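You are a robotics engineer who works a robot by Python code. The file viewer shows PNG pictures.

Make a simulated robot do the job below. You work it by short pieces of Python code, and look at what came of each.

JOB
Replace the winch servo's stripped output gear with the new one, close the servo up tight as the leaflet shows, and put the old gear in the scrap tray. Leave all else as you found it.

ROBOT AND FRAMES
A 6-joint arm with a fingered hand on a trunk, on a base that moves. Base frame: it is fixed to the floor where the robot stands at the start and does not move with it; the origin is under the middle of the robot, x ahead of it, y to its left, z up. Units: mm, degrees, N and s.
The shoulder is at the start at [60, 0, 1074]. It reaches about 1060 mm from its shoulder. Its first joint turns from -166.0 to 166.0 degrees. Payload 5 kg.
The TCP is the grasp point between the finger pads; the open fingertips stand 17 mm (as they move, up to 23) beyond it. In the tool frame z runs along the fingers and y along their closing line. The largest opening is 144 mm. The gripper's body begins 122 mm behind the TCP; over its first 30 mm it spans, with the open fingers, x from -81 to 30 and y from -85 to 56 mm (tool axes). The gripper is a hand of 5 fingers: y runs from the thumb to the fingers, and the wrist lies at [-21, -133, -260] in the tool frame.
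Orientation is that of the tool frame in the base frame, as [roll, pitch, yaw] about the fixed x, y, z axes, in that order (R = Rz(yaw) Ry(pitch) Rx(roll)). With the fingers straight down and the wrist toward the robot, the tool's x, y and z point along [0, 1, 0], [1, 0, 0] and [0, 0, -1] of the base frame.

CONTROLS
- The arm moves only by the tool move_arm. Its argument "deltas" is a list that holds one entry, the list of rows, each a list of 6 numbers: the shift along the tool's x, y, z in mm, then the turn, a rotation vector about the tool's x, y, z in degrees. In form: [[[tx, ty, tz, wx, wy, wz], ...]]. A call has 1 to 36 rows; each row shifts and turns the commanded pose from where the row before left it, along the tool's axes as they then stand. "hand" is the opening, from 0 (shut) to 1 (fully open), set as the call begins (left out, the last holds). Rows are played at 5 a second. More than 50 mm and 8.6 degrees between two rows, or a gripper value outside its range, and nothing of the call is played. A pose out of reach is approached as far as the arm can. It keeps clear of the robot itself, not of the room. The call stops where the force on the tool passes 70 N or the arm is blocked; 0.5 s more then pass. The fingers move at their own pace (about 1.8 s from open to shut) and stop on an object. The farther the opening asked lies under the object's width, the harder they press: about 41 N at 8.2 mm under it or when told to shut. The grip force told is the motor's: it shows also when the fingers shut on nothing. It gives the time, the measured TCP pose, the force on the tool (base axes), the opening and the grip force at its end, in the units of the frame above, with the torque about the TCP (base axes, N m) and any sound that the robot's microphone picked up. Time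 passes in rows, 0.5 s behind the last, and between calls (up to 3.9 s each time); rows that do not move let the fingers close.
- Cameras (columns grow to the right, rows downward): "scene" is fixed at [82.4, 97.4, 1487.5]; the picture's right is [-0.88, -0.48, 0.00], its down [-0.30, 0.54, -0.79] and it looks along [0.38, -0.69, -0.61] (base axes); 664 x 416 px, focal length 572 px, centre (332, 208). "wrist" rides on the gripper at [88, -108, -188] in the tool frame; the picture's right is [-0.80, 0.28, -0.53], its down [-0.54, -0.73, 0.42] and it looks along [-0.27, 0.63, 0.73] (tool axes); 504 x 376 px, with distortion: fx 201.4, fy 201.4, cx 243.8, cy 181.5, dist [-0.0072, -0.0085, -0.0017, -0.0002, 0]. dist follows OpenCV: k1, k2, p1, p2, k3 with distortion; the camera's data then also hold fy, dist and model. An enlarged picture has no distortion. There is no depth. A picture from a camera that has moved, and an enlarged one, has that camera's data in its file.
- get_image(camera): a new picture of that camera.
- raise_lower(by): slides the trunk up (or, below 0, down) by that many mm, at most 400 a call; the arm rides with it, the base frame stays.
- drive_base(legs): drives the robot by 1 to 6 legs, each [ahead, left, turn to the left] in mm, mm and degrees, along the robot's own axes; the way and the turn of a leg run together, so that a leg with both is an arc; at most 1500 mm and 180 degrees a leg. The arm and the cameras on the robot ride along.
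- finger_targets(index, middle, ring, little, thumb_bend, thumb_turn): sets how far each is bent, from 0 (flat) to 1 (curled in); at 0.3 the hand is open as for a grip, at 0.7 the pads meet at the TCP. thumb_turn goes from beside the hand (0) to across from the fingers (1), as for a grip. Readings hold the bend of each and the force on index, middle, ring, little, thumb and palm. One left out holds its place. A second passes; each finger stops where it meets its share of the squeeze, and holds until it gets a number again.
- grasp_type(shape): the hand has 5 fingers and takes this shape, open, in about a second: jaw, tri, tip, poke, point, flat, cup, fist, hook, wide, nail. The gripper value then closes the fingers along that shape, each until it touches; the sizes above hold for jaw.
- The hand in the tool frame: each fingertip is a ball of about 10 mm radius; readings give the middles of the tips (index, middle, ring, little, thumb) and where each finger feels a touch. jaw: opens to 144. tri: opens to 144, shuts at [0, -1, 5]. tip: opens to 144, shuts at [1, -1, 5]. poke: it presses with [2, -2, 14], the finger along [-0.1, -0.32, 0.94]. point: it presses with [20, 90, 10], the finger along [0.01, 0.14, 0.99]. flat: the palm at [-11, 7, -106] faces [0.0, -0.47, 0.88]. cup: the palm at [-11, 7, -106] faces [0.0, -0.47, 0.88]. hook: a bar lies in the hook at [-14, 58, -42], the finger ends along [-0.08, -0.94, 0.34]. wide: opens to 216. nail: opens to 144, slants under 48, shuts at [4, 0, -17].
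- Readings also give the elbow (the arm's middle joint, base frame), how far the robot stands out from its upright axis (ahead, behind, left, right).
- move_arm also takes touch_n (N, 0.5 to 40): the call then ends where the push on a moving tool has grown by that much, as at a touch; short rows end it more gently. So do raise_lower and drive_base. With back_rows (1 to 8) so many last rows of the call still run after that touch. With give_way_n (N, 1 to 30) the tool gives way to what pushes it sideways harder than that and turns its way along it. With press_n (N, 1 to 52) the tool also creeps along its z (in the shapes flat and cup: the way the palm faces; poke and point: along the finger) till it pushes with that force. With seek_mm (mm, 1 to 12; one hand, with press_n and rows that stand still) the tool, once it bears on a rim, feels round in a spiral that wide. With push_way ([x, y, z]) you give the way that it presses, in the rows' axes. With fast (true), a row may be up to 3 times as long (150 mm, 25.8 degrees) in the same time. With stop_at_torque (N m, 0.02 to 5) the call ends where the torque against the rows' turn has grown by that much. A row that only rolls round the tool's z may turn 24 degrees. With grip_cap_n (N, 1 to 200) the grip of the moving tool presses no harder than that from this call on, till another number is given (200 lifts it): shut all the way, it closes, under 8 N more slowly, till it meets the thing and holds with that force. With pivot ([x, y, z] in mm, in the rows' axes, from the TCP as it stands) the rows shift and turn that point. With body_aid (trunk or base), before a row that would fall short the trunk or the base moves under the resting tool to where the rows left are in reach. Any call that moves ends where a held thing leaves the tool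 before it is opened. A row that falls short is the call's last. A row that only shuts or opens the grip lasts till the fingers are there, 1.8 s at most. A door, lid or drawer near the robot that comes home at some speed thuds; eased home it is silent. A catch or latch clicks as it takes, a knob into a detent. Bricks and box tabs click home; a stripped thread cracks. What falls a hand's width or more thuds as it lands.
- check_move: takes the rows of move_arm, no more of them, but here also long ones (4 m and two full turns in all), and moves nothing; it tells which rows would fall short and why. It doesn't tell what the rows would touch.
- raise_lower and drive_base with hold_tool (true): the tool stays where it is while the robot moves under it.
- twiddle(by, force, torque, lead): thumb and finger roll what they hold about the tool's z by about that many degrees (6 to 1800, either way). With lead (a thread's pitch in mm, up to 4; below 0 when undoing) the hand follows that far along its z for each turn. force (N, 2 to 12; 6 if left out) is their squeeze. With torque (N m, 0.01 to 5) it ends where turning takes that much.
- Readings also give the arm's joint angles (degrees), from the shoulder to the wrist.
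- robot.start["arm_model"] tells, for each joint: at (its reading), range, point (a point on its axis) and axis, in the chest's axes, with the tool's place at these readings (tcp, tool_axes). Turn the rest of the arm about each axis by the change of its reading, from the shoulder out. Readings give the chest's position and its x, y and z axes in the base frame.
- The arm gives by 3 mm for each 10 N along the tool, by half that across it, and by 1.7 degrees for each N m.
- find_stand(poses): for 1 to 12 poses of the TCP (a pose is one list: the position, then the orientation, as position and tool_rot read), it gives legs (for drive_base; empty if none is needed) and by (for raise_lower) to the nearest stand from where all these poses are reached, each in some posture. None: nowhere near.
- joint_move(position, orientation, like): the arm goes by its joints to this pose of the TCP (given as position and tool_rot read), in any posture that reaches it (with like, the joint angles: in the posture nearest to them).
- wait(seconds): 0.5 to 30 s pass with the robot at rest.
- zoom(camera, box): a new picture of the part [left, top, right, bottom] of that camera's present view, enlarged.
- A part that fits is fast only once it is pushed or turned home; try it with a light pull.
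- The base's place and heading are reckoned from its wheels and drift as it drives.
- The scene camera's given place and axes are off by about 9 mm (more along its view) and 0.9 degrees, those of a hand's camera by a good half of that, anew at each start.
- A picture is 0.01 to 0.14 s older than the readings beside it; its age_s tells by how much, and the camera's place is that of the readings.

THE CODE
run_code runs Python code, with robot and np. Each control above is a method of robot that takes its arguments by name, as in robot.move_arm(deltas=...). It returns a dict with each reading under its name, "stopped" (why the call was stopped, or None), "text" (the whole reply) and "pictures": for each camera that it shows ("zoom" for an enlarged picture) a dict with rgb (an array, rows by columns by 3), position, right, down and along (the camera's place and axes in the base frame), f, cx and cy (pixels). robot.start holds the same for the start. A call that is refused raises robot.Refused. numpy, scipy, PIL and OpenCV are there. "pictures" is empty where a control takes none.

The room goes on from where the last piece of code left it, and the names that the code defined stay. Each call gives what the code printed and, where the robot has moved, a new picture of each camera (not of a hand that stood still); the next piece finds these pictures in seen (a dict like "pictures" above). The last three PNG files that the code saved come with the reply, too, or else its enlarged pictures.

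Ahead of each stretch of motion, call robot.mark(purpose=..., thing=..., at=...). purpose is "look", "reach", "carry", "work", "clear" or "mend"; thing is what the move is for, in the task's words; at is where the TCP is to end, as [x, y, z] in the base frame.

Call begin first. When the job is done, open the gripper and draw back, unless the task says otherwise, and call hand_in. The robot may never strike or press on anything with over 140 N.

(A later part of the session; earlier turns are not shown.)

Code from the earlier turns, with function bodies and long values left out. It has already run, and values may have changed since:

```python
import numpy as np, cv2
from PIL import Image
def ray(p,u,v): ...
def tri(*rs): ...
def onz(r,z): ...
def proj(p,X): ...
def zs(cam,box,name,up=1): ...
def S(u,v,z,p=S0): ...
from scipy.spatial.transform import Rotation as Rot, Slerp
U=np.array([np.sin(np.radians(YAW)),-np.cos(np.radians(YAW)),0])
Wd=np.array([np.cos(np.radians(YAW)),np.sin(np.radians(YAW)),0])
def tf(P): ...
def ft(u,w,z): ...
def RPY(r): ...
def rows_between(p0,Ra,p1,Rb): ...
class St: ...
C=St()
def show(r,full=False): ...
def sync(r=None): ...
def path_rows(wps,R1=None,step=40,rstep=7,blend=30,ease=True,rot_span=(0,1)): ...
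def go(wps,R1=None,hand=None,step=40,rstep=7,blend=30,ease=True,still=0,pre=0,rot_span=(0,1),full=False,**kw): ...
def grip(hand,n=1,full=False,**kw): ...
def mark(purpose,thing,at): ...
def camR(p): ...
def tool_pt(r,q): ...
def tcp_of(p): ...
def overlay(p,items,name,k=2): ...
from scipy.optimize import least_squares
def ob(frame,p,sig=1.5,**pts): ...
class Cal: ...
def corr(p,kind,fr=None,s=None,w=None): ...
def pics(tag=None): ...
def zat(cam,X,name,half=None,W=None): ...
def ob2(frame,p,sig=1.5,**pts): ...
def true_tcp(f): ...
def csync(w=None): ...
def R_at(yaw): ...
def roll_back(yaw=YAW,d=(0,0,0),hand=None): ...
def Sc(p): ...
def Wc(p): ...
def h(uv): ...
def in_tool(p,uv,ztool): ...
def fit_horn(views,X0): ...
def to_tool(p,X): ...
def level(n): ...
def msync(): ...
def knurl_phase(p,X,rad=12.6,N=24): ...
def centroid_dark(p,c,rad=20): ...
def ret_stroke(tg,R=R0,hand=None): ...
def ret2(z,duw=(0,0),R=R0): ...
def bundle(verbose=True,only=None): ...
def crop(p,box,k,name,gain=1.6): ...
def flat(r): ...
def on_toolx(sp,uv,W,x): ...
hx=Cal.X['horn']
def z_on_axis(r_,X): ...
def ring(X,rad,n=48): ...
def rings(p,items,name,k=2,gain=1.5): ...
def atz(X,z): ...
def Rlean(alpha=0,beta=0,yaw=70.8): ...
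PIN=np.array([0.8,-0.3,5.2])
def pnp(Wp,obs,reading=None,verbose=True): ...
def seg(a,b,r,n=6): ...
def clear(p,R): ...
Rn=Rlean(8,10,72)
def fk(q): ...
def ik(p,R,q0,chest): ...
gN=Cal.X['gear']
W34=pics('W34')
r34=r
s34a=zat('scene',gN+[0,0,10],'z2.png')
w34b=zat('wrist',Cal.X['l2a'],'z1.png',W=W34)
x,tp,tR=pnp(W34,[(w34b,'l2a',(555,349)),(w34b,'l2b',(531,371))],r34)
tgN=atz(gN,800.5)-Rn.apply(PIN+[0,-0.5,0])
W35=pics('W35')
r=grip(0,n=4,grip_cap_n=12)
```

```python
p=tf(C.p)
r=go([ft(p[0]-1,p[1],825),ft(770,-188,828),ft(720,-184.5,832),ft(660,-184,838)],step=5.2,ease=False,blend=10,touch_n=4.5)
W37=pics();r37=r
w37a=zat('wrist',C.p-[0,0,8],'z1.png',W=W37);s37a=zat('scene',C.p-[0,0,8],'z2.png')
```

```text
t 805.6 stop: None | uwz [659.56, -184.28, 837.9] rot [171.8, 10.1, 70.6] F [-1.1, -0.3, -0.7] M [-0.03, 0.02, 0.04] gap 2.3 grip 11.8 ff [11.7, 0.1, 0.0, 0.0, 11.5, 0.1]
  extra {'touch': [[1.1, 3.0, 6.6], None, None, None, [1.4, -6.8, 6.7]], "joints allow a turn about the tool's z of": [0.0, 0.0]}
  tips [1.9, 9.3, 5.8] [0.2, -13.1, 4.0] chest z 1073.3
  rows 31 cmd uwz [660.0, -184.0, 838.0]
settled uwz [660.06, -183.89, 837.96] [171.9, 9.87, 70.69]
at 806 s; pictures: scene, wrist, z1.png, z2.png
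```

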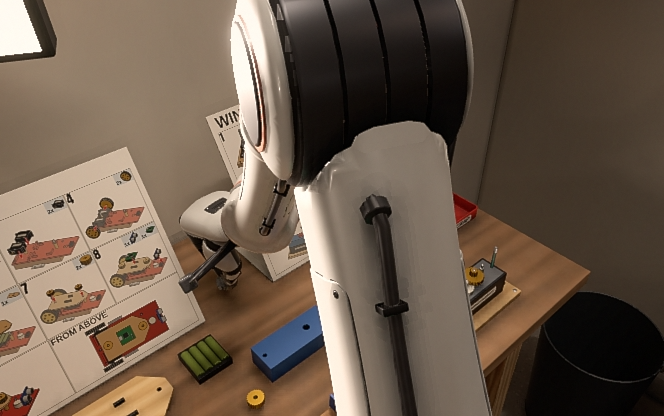

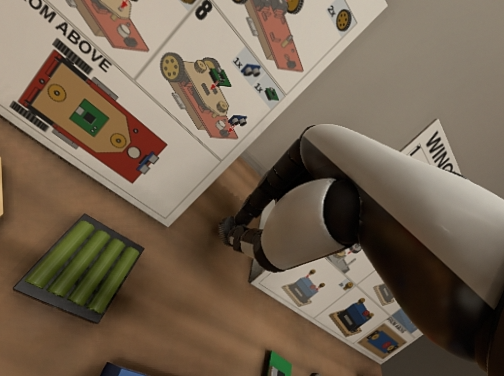

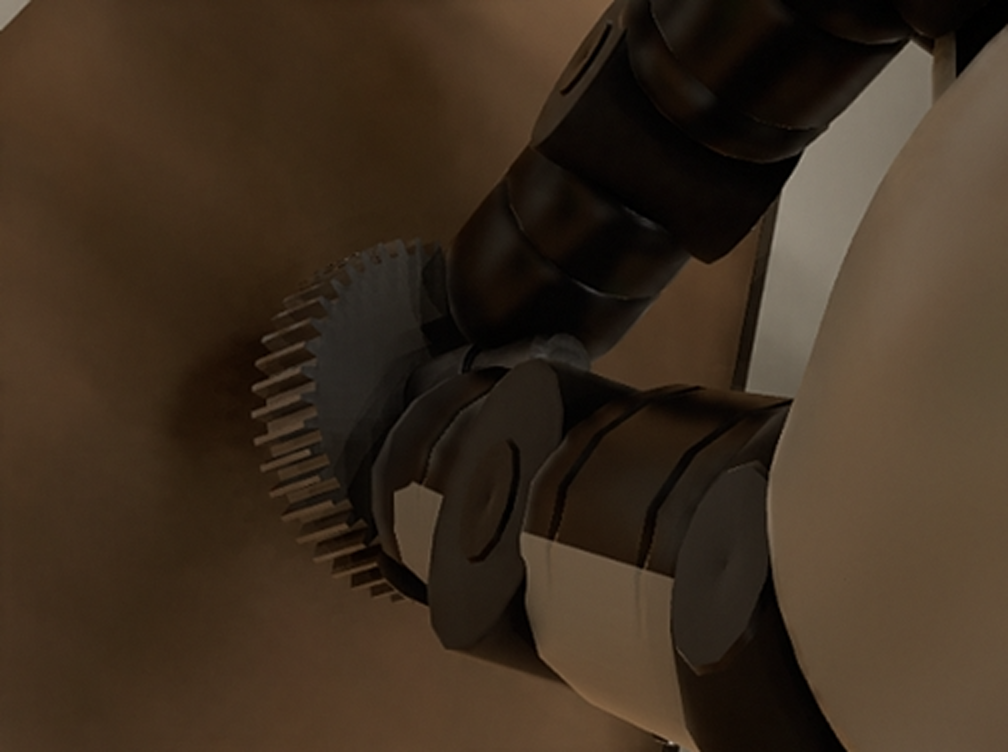

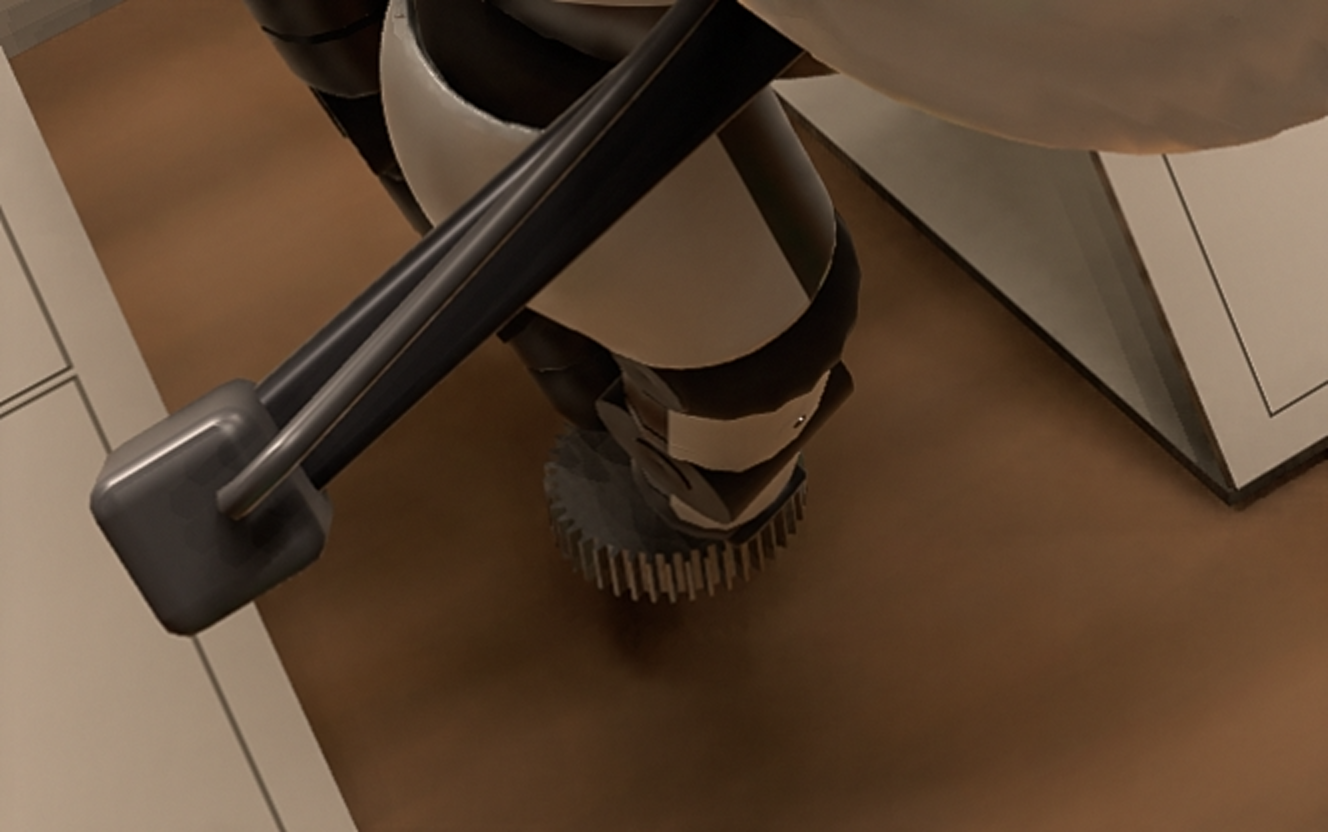

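```python
s38=zat('scene',atz(hx,860),'z3.png')
msync()
tg=atz(hx,875.5+19)-Rn.apply(PIN)
r=go([ft(585,-186,862),ft(420,-450,932),tg+[0,0,26],tg],step=32,blend=40,still=1)
W39=pics();r39=r
w39a=zat('wrist',atz(hx,878),'z1.png',W=W39);s39a=zat('scene',atz(hx,870),'z2.png')
```

```text
t 810.2 stop: None | uwz [378.31, -483.6, 900.4] rot [171.9, 10.0, 70.6] F [-0.7, 0.1, -1.1] M [0.05, 0.02, 0.0] gap 2.3 grip 11.8 ff [11.3, 0.0, 0.0, 0.1, 11.4, 0.0]
  extra {'touch': [[1.1, 2.6, 6.4], None, None, None, [0.4, -7.0, 5.4]], "joints allow a turn about the tool's z of": [50.0, -60.0]}
  tips [1.9, 9.3, 5.8] [0.2, -13.1, 4.0] chest z 1073.8
  rows 19 cmd uwz [377.52, -486.3, 899.75]
settled uwz [377.84, -484.48, 899.58] [171.91, 9.79, 70.7]
at 810 s; pictures: scene, wrist, z3.png, z1.png, z2.png
```

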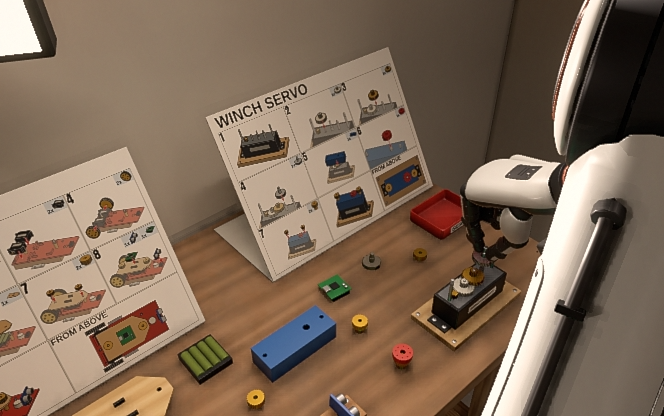

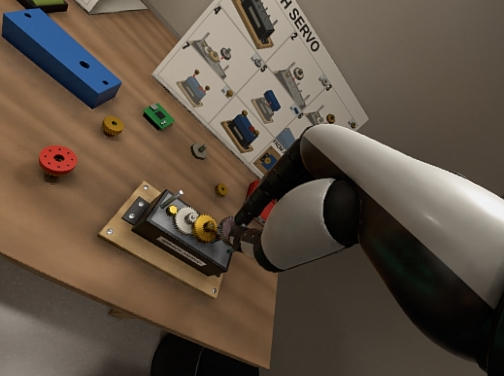

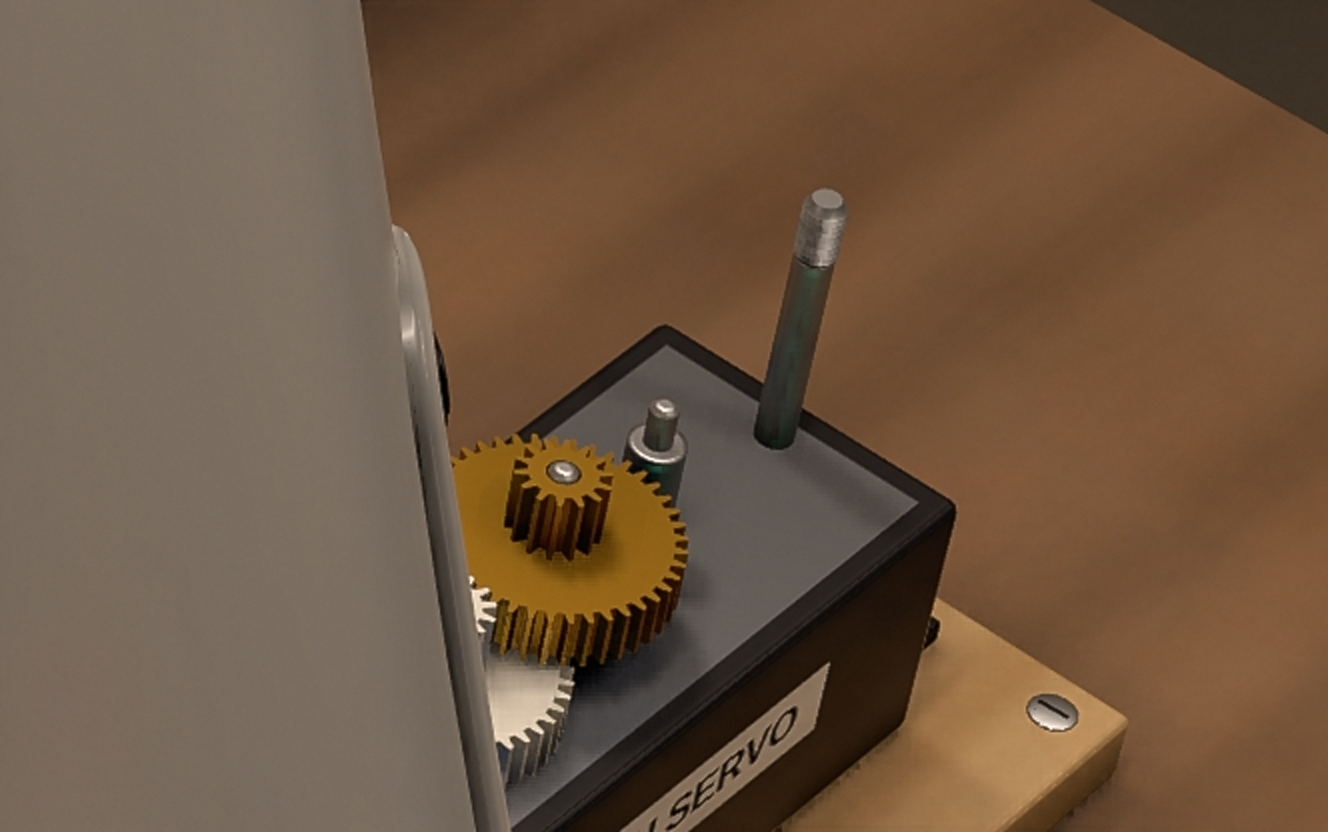

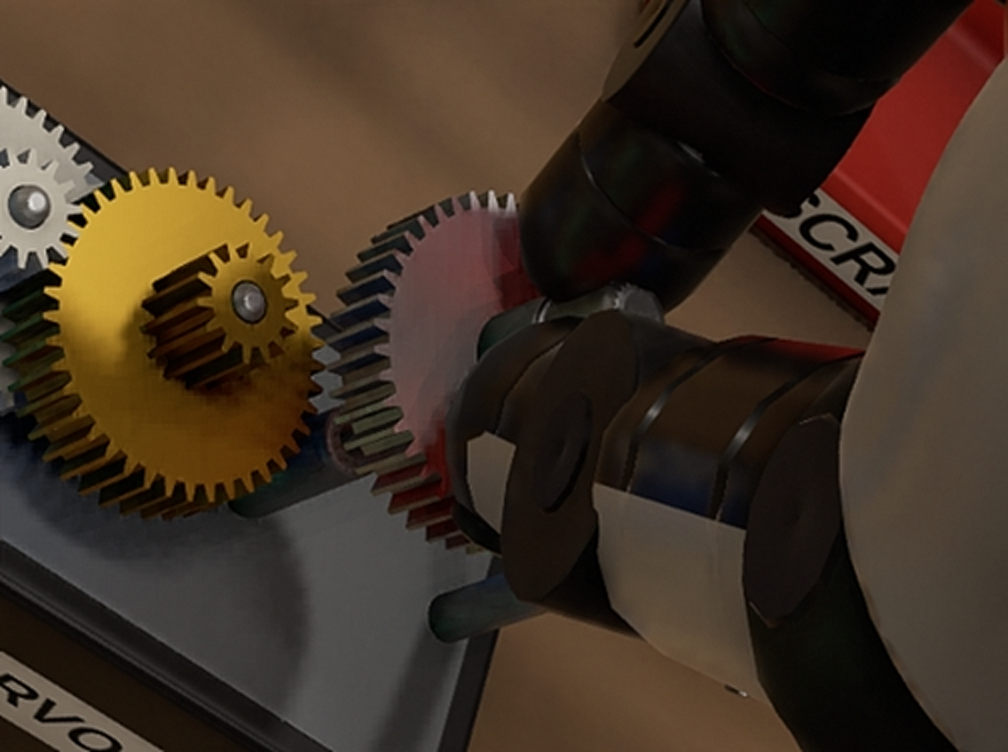

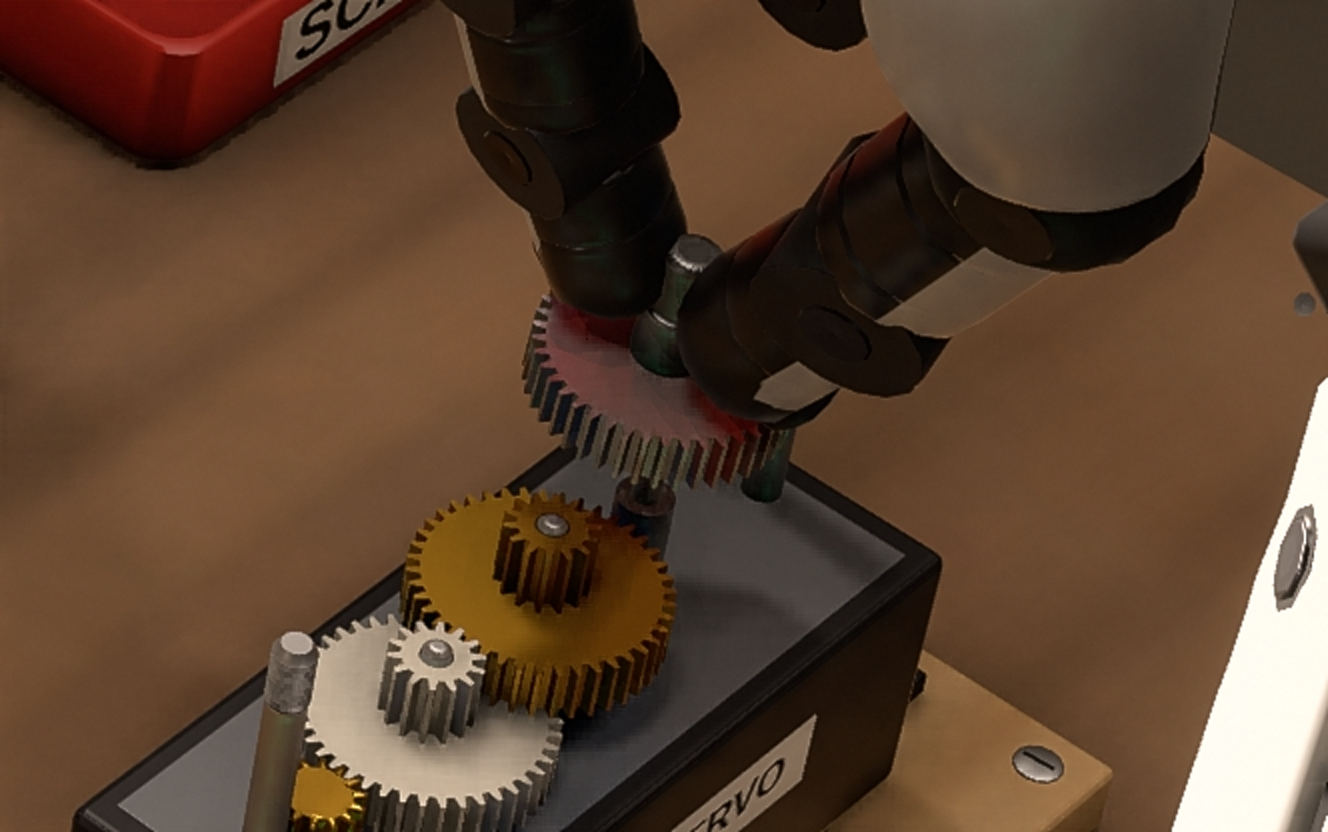

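```python
def big(p,box2,name,k=4,gain=2.0,marks=None):
    """box2 in the coordinates of the 2x pictures; the output is k times that"""
    l,t,r_,b=[int(x//2) for x in box2];a=np.clip((p['rgb'][t:b,l:r_]/255.)**0.8*255*gain*0.8,0,255).astype(np.uint8)
    im=cv2.resize(a,None,fx=2*k,fy=2*k,interpolation=cv2.INTER_CUBIC)
    if marks is not None:
        for uv in marks:
            c=(np.array(uv)-[l,t])*2*k-0.5;cv2.circle(im,(int(round(c[0])),int(round(c[1]))),2,(0,255,0),-1)
    Image.fromarray(im).save(name)
    return lambda x,y:np.array([l+(x+0.5)/(2*k),t+(y+0.5)/(2*k)])
fs=big(s39a,(500,220,820,500),'z1.png')
fw=big(w39a,(310,170,690,570),'z2.png',k=3)
```

```text
at 810 s; pictures: z1.png, z2.png
```

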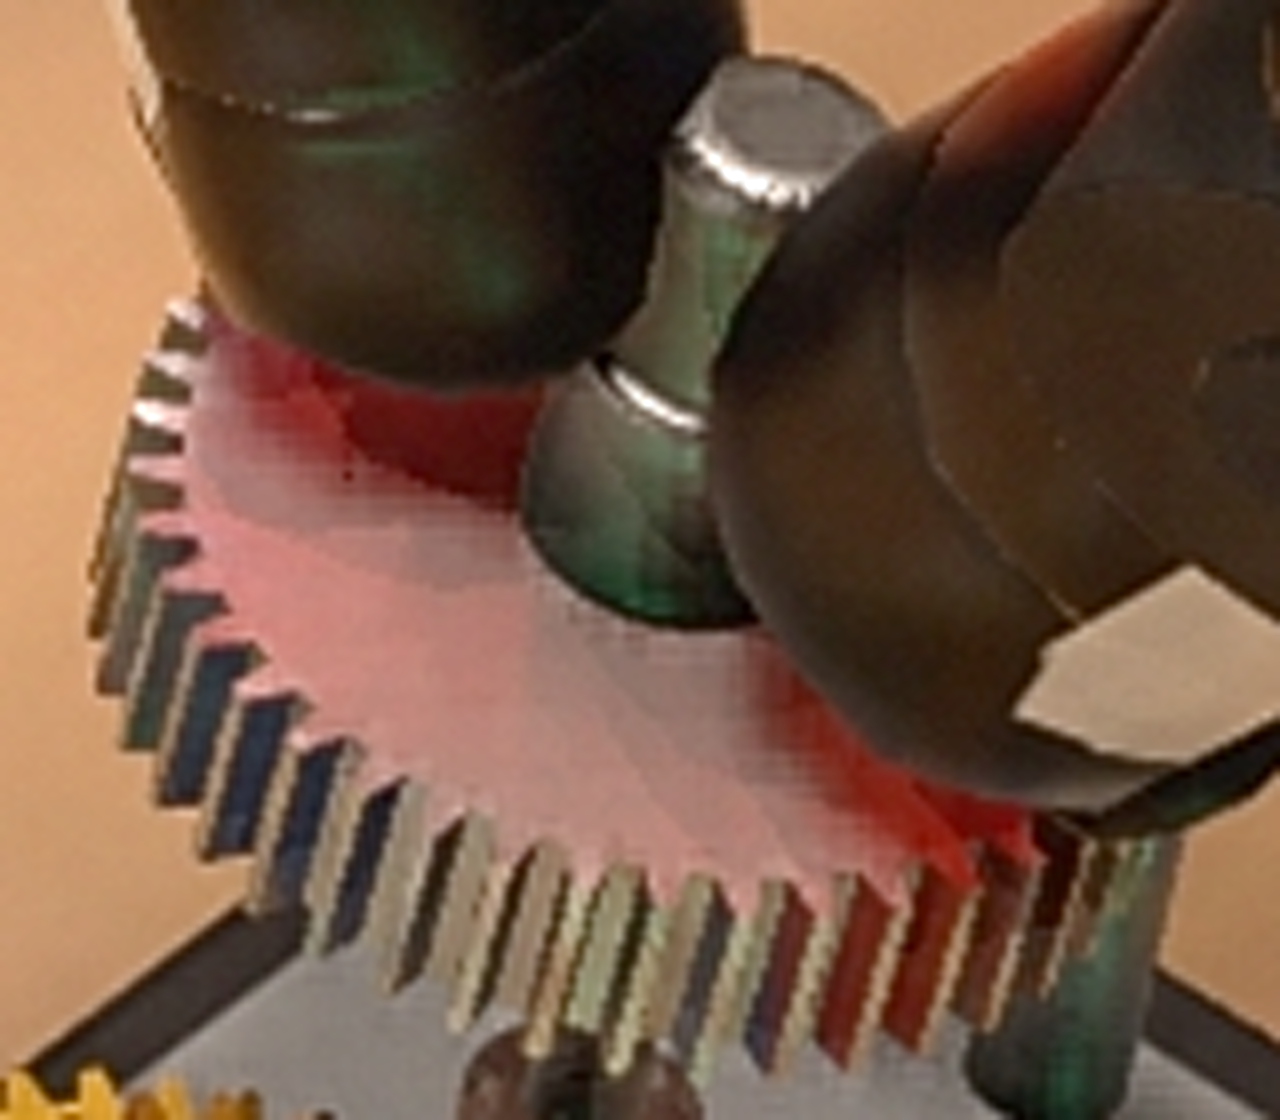

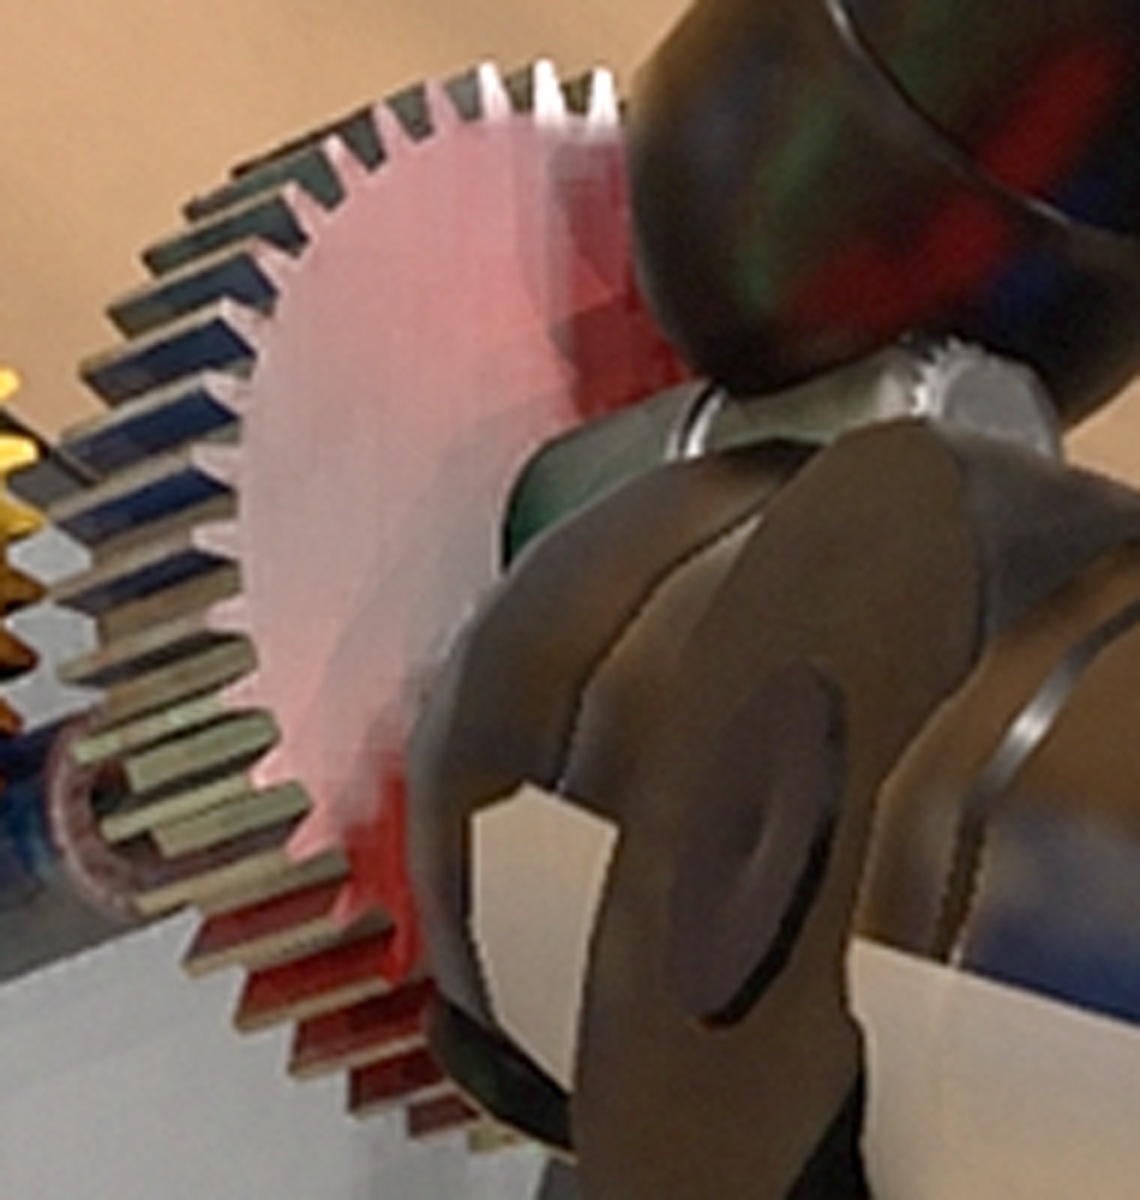

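```python
w39b=zat('wrist',ft(378,-410,840),'z1.png',W=W39)
sT={0:(168,307),1:(146,355),2:(133,408),3:(131,464),4:(141,522),5:(162,581),6:(194,638),7:(238,692),8:(290,742),11:(497,860),12:(577,886),13:(659,904),14:(742,912),15:(823,913),16:(901,906),17:(974,890),18:(1037,866)}
sB={2:(88,578),3:(89,635),4:(98,693),5:(122,748),6:(156,803),7:(199,858),8:(251,909),9:(312,954),10:(382,994),11:(457,1029),12:(537,1054),13:(620,1071),14:(700,1080),15:(778,1078),16:(853,1068),17:(924,1052),18:(989,1028),19:(1045,997)}
wT={0:(602,70),1:(545,62),2:(487,64),3:(432,80),4:(380,104),5:(333,139),6:(290,187),7:(253,243),8:(224,308),9:(204,380),10:(194,456),11:(193,536),12:(203,618),13:(221,700),14:(251,780),15:(288,853),16:(336,920),17:(389,979)}
wB={4:(232,175),5:(184,211),6:(142,256),7:(107,312),8:(80,374),9:(59,444),10:(49,518),11:(48,598),12:(57,676),13:(74,754),14:(102,832),15:(139,906),16:(184,973),17:(236,1030),18:(290,1076),19:(349,1113),20:(410,1137),21:(472,1149)}
x39,tp39,tR39=pnp(W39,[(w39a,'pin1',(36,203)),(w39a,'pin2',(254,301))],r39)
def fit_gear(views,N,X0,fixR=None):
    def res(x):
        R=Rot.from_rotvec([x[3],x[4],0],degrees=True);o=[];Rt,th,sh=x[5:8]
        for j,(p,T,B,top,f) in enumerate(views):
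            for D,z in ((T,0),(B,-th)):
                for k,uv in D.items():
                    a=np.radians(x[8+j]+360/N*k);o.append(proj(p,x[:3]+R.apply([Rt*np.cos(a),Rt*np.sin(a),z]))-f(*uv))
            if top: o.append(proj(p,x[:3]+R.apply([0,0,sh]))-f(*top))
        o.append([(sh-17.8)*2])
        if fixR: o.append([(Rt-fixR)*20])
        return np.concatenate(o)
    o=least_squares(res,np.r_[X0,0,0,17.5,7.7,17.8,[-30]*len(views)]);x=o.x
    n=Rot.from_rotvec([x[3],x[4],0],degrees=True).apply([0,0,1])
    return x[:3],n,x[5:],np.sqrt(np.mean(o.fun**2))
vs=(Sc(s39a),sT,sB,(785,115),fs);vw=(corr(w39a,'W',x39),wT,wB,(1000,405),fw)
for N in (42,43,44,45,46,48):
    X,n,ex,e=fit_gear([vs,vw],N,ft(378,-484,882));print(N,tf(X).round(2).tolist(),tf(n).round(3).tolist(),ex.round(2).tolist(),round(e,3))
print('pin top z',z_on_axis(ray(Sc(s38),*h((664,405))),hx),'shoulder',z_on_axis(ray(Sc(s38),*h((657,441))),hx), 'axis check',tf(onz(ray(Sc(s38),*h((657,441))),855.9)))
```

```text
pnp d [0.91, -0.11, 0.43, -0.0, -0.01, -0.01] cost 1.4 tcp [378.73, -484.29, 900.01]
42 [378.09, -484.55, 882.58] [-0.06, 0.03, 0.998] [17.42, 8.09, 19.13, -4.77, 4.34] 0.634
43 [378.09, -484.78, 882.97] [-0.066, 0.047, 0.997] [17.66, 8.21, 18.93, -2.73, 6.22] 0.639
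44 [378.1, -485.01, 883.34] [-0.073, 0.064, 0.995] [17.91, 8.32, 18.72, -0.76, 8.03] 0.787
45 [378.11, -485.23, 883.72] [-0.079, 0.079, 0.994] [18.15, 8.44, 18.5, 1.15, 9.78] 1.003
46 [378.13, -485.45, 884.08] [-0.086, 0.094, 0.992] [18.4, 8.56, 18.28, 3.0, 11.48] 1.244
48 [378.17, -485.89, 884.8] [-0.1, 0.12, 0.988] [18.9, 8.8, 17.81, 6.54, 14.73] 1.74
pin top z 861.9715380276408 shoulder 855.3746457114321 axis check [ 377.7 -485.9  855.9]
at 810 s; pictures: z1.png
```

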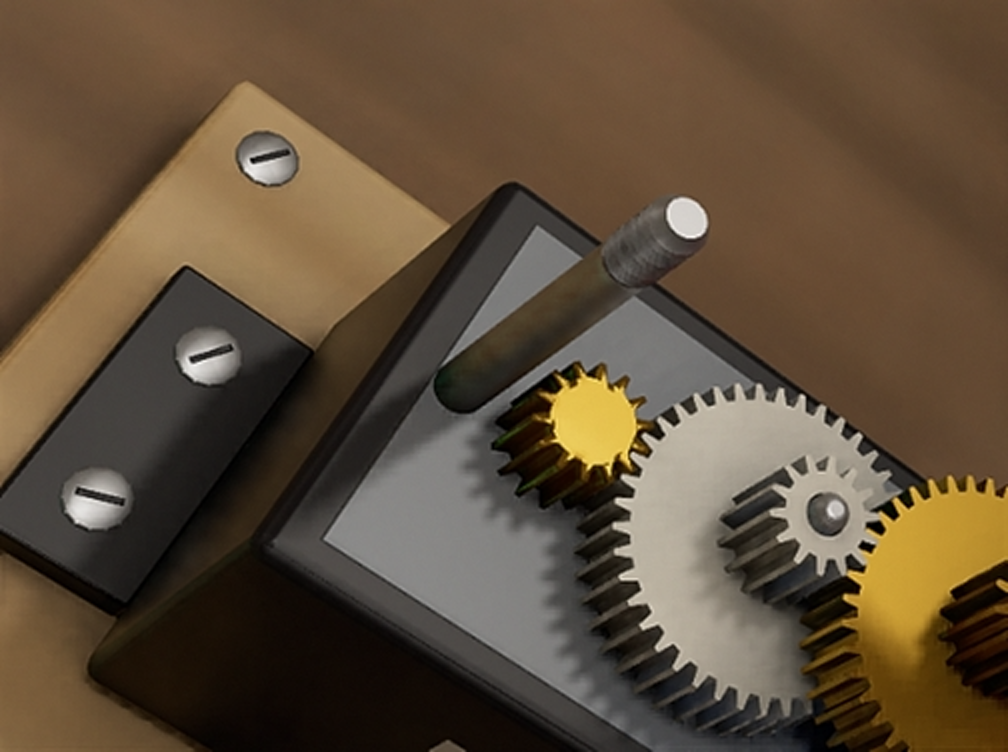

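```python
x39,tp39,tR39=pnp(W39,[(w39a,'pin1',(36,203)),(w39a,'pin2',(254,301)),(w39b,'studA',(685,217)),(w39b,'sb',(268,158)),(w39b,'tabb',(208,355)),(w39b,'tabf',(97,498)),(w39b,'dkFL',(324,539)),(w39b,'dkBL',(538,226))],r39)
vw=(corr(w39a,'W',x39),wT,wB,(1000,405),fw)
vs0=(Sc(s39a),sT,sB,None,fs);vw0=(corr(w39a,'W',x39),wT,wB,None,fw)
for nm,v,fr in (('both',[vs,vw],None),('both notop',[vs0,vw0],None),('wrist',[vw0],17.55),('scene',[vs0],17.55)):
    X,n,ex,e=fit_gear(v,42,ft(378,-484,882),fr);print(nm,tf(X).round(2).tolist(),tf(n).round(3).tolist(),ex.round(2).tolist(),round(e,3),'bottom',tf(X-n*ex[1]).round(2).tolist())
for k in ('pin1','pin2','horn','studA','studB'): print(k,tf(Cal.X[k]).round(2).tolist())
```

```text
pnp d [1.05, -0.47, 0.12, 0.01, 0.04, 0.04] cost 5.0 tcp [378.98, -484.58, 899.7]
both [378.25, -484.79, 882.36] [-0.06, 0.031, 0.998] [17.42, 8.1, 19.14, -4.67, 4.37] 0.604 bottom [378.74, -485.04, 874.28]
both notop [378.31, -484.88, 882.18] [-0.063, 0.024, 0.998] [17.42, 8.04, 17.8, -4.51, 4.47] 0.49 bottom [378.82, -485.07, 874.16]
wrist [380.07, -486.4, 879.95] [-0.075, 0.034, 0.997] [17.55, 8.37, 17.8, 4.5] 0.273 bottom [380.69, -486.68, 871.61]
scene [378.64, -485.35, 881.83] [-0.053, 0.022, 0.998] [17.55, 7.92, 17.8, -4.48] 0.227 bottom [379.06, -485.53, 873.92]
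pin1 [377.8, -441.52, 856.68]
pin2 [377.73, -463.79, 864.9]
horn [377.89, -486.36, 881.54]
studA [377.71, -408.25, 880.16]
studB [377.98, -516.84, 880.23]
at 810 s; pictures: none, as the robot has not moved
```

```python
p2=Cal.X['pin2']
def polar_view(p,X,rmax,name,k=40,gain=1.6):
    """top-down view of the plane through X: right is -w, up is +u"""
    n=int(rmax*k);g=(np.arange(-n,n)+0.5)/k
    A,B=np.meshgrid(g,g);P=X[None,None]-A[...,None]*Wd-B[...,None]*U
    v=P-p['position'];z=v@p['along'];mx=p['cx']+p['f']*(v@p['right'])/z-0.5;my=p['cy']+p['f']*(v@p['down'])/z-0.5
    im=cv2.remap(np.clip(p['rgb']*gain,0,255).astype(np.uint8),mx.astype(np.float32),my.astype(np.float32),cv2.INTER_CUBIC)
    cv2.line(im,(0,n),(2*n,n),(0,255,0),1);cv2.line(im,(n,0),(n,2*n),(0,255,0),1)
    if name: Image.fromarray(im).save(name)
    return im
a=polar_view(Sc(s38),atz(p2,864.0),8,None);b=polar_view(corr(w39a,'W',x39),atz(p2,864.0),8,None)
Image.fromarray(np.hstack([a,b])).save('z1.png')
```

```text
at 810 s; pictures: z1.png
```

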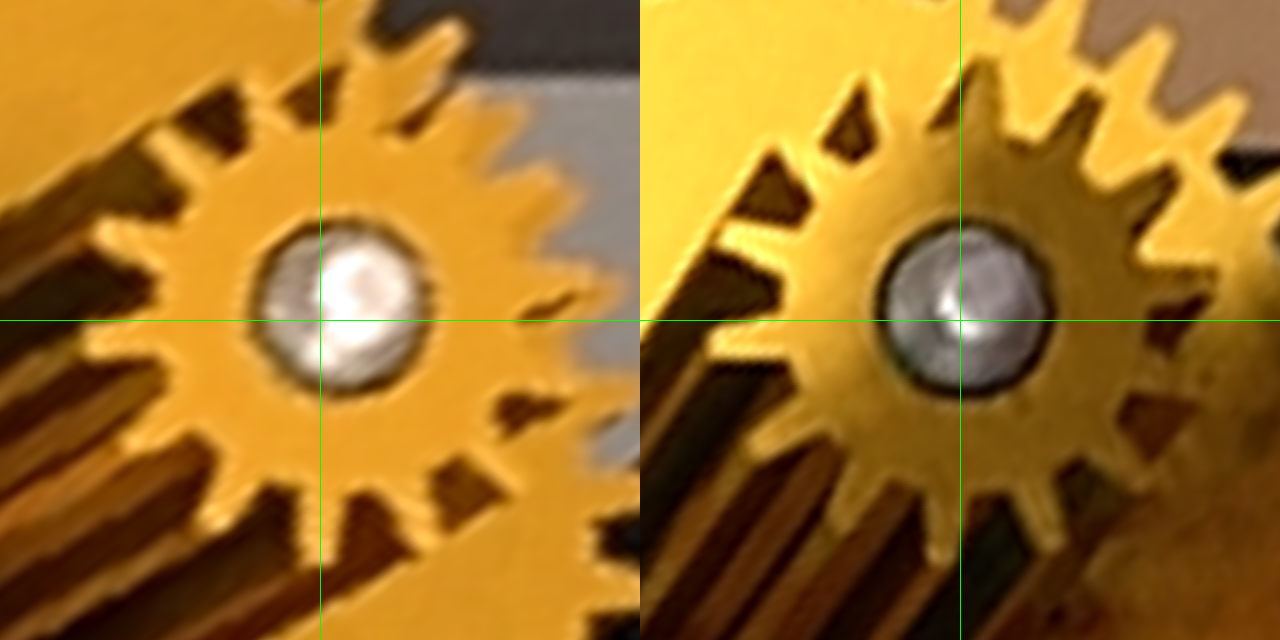

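```python
C.p,C.R=tp39.copy(),tR39
Xb=ft(378.8,-485.1,874.2);dR=Rot.from_rotvec([0,0,-0.5],degrees=True)*level(ft(-0.06,0.027,1))
PINX=ft(377.8,-486.3,0)
tg=atz(PINX,866.8)+dR.apply(C.p-Xb)
r=go([tg],dR*C.R,step=2,rstep=1.5,ease=False,still=1)
W40=pics();r40=r
w40a=zat('wrist',atz(hx,872),'z3.png',W=W40);s40a=zat('scene',atz(hx,870),'z3.png');w40b=zat('wrist',ft(378,-410,840),'z3.png',W=W40)
fs=big(s40a,(500,260,820,540),'z1.png')
fw=big(w40a,(280,170,660,570),'z2.png',k=3)
Image.open('z3.png').save('z3.png')
```

```text
t 811.7 stop: None | uwz [378.74, -486.63, 892.3] rot [175.6, 8.5, 70.8] F [1.1, 0.1, -0.1] M [0.04, -0.02, -0.03] gap 2.3 grip 11.9 ff [11.5, 0.1, 0.0, 0.1, 11.4, 0.0]
  extra {'touch': [[1.4, 3.5, 6.7], None, None, None, [0.4, -7.0, 5.1]], "joints allow a turn about the tool's z of": [40.0, -60.0]}
  tips [1.9, 9.3, 5.8] [0.2, -13.1, 4.0] chest z 1073.8
  rows 5 cmd uwz [379.51, -486.48, 892.25]
settled uwz [379.47, -486.58, 892.04] [175.57, 8.21, 70.94]
at 812 s; pictures: scene, wrist, z1.png, z2.png, z3.png
```

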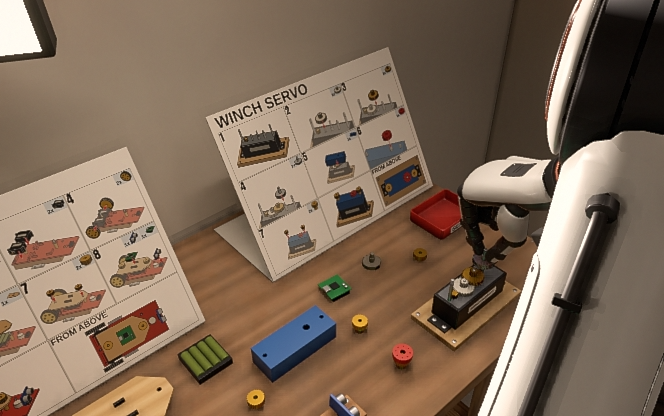

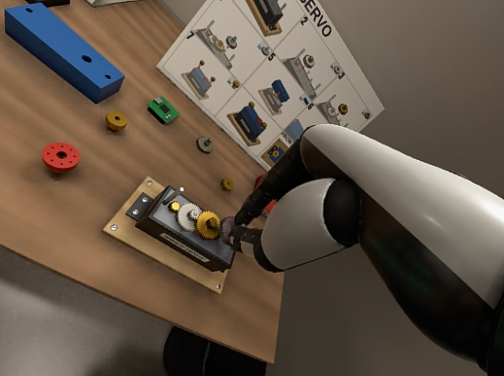

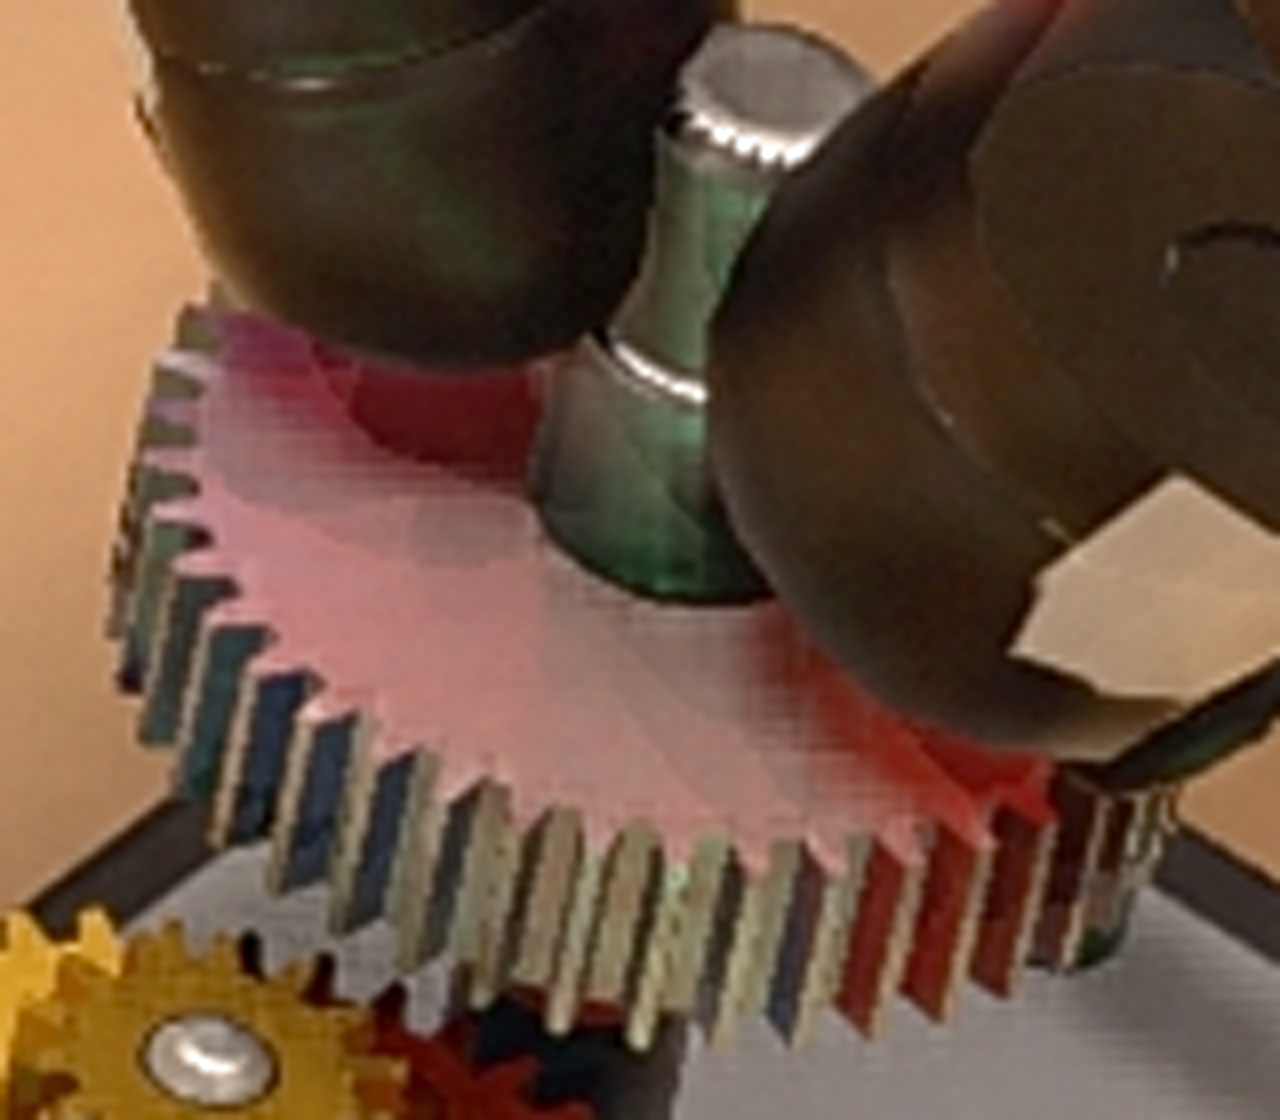

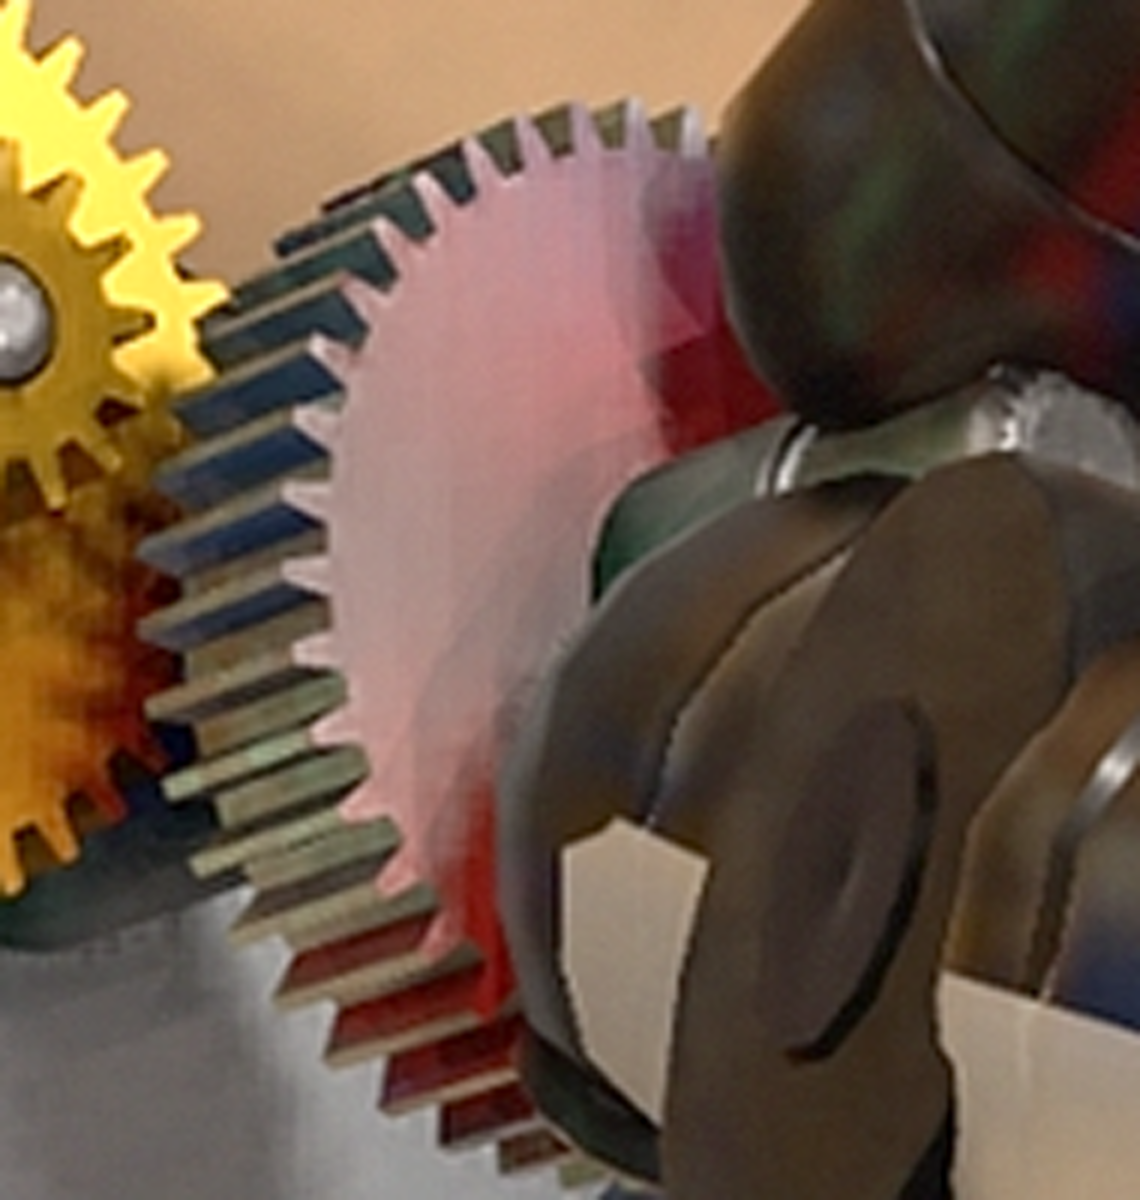

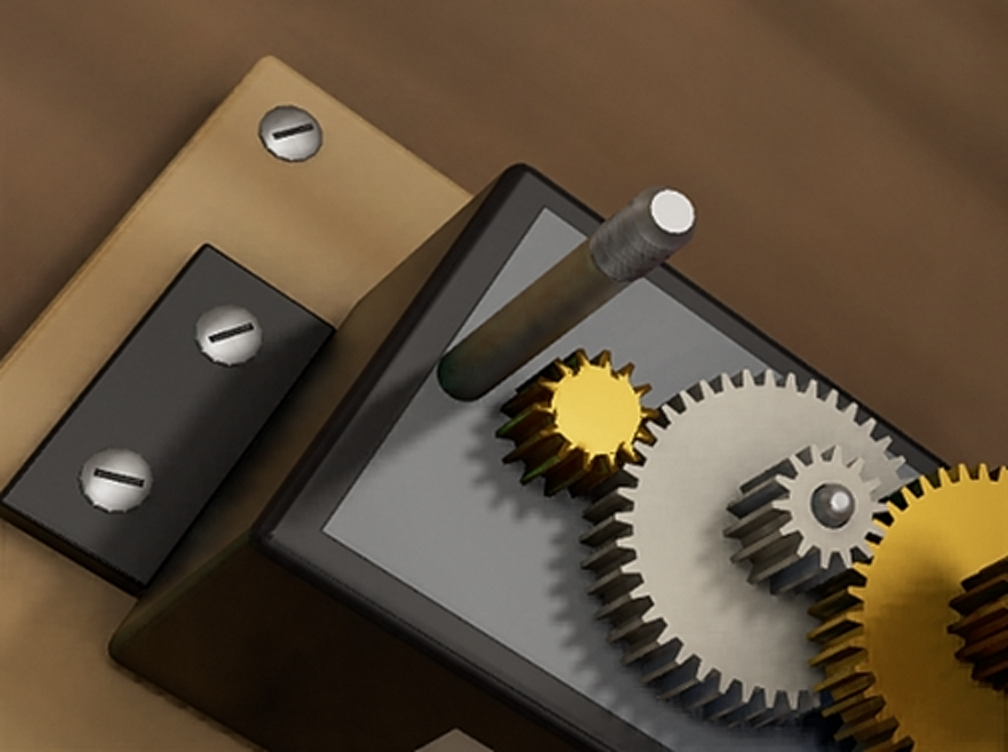

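```python
sT2={1:(160,358),2:(146,408),3:(143,455),4:(153,510),5:(175,566),6:(209,620),7:(254,668),8:(306,717),9:(369,761),12:(595,850),13:(678,864),14:(759,872),15:(840,871),16:(917,862),17:(987,843),18:(1050,820)}
sB2={3:(108,635),4:(118,688),5:(140,743),6:(172,795),7:(217,845),8:(272,892),9:(334,933),10:(403,974),11:(480,1004),12:(559,1031),13:(641,1046),14:(716,1049),15:(796,1046),16:(873,1035),17:(944,1019),18:(1010,996),19:(1068,967)}
wT2={k:(a+90,b+37) for k,(a,b) in wT.items()};wB2={k:(a+90,b+36) for k,(a,b) in wB.items()}
x40,tp40,tR40=pnp(W40,[(w40b,'pin1',(837,501)),(w40b,'studA',(672,210)),(w40b,'sb',(291,133)),(w40b,'tabb',(229,335)),(w40b,'tabf',(115,480)),(w40b,'dkFL',(324,531)),(w40b,'dkBL',(544,208)),(w40a,'pin2',tuple(fw(8,320)*2-0.5))],r40)
vs0=(Sc(s40a),sT2,sB2,None,fs);vw0=(corr(w40a,'W',x40),wT2,wB2,None,fw)
for nm,v,fr in (('both',[vs0,vw0],None),('scene',[vs0],17.45)):
    X,n,ex,e=fit_gear(v,42,ft(378,-486,875),fr);print(nm,tf(X).round(2).tolist(),tf(n).round(3).tolist(),ex.round(2).tolist(),round(e,3),'bottom',tf(X-n*ex[1]).round(2).tolist())
print('pin2 by the same two views',tf(tri(ray(Sc(s40a),*fs(210,1058)),ray(corr(w40a,'W',x40),*fw(8,320)))[0]).round(2).tolist())
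print('shaft top',tf(tri(ray(Sc(s40a),*fs(775,80)),ray(corr(w40a,'W',x40),*fw(1088,440)))[0]).round(2).tolist())
```

```text
pnp d [0.04, -0.69, 0.24, -0.01, -0.0, 0.03] cost 2.4 tcp [379.74, -487.23, 892.28]
both [378.14, -487.2, 874.51] [-0.003, -0.003, 1.0] [17.41, 8.08, 17.8, -4.59, 4.17] 0.374 bottom [378.17, -487.17, 866.43]
scene [377.34, -485.61, 876.19] [0.002, -0.004, 1.0] [17.45, 7.99, 17.8, -4.45] 0.214 bottom [377.32, -485.57, 868.2]
pin2 by the same two views [378.01, -464.17, 864.32]
shaft top [377.35, -485.58, 895.43]
at 812 s; pictures: none, as the robot has not moved
```

```python
C.p,C.R=tp40.copy(),tR40
p0=C.p+ft(-0.1,0.45,0)
r=go([p0-[0,0,1],p0-[0,0,13.5]],step=0.8,ease=False,blend=0.3,touch_n=3)
W41=pics();r41=r
w41a=zat('wrist',atz(hx,868),'z1.png',W=W41);s41a=zat('scene',atz(hx,870),'z2.png')
```

```text
t 815.1 stop: stopped in row 15: the force on the tool changed by as much as was asked; the commanded pose now lies on the row's line, as far along as the tool got | uwz [377.02, -485.64, 883.0] rot [175.6, 8.5, 70.8] F [-0.6, 0.1, 0.1] M [-0.04, 0.0, -0.03] gap 0.7 grip 12.1 ff [11.6, 0.1, 0.1, 0.1, 11.1, 0.0]
  extra {'touch': [[1.0, 3.6, 6.1], None, None, None, [-0.1, -6.0, 6.0]], "joints allow a turn about the tool's z of": [40.0, -60.0], 'stopped in row 15': "the force on the tool changed by as much as was asked; the commanded pose now lies on the row's line, as far along as the tool got"}
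  tips [1.7, 10.5, 5.7] [0.9, -14.1, 3.6] chest z 1073.7
  rows 17 cmd uwz [377.02, -485.64, 883.0]
settled uwz [378.71, -486.6, 883.11] [175.62, 8.2, 70.98]
at 815 s; pictures: scene, wrist, z1.png, z2.png
```

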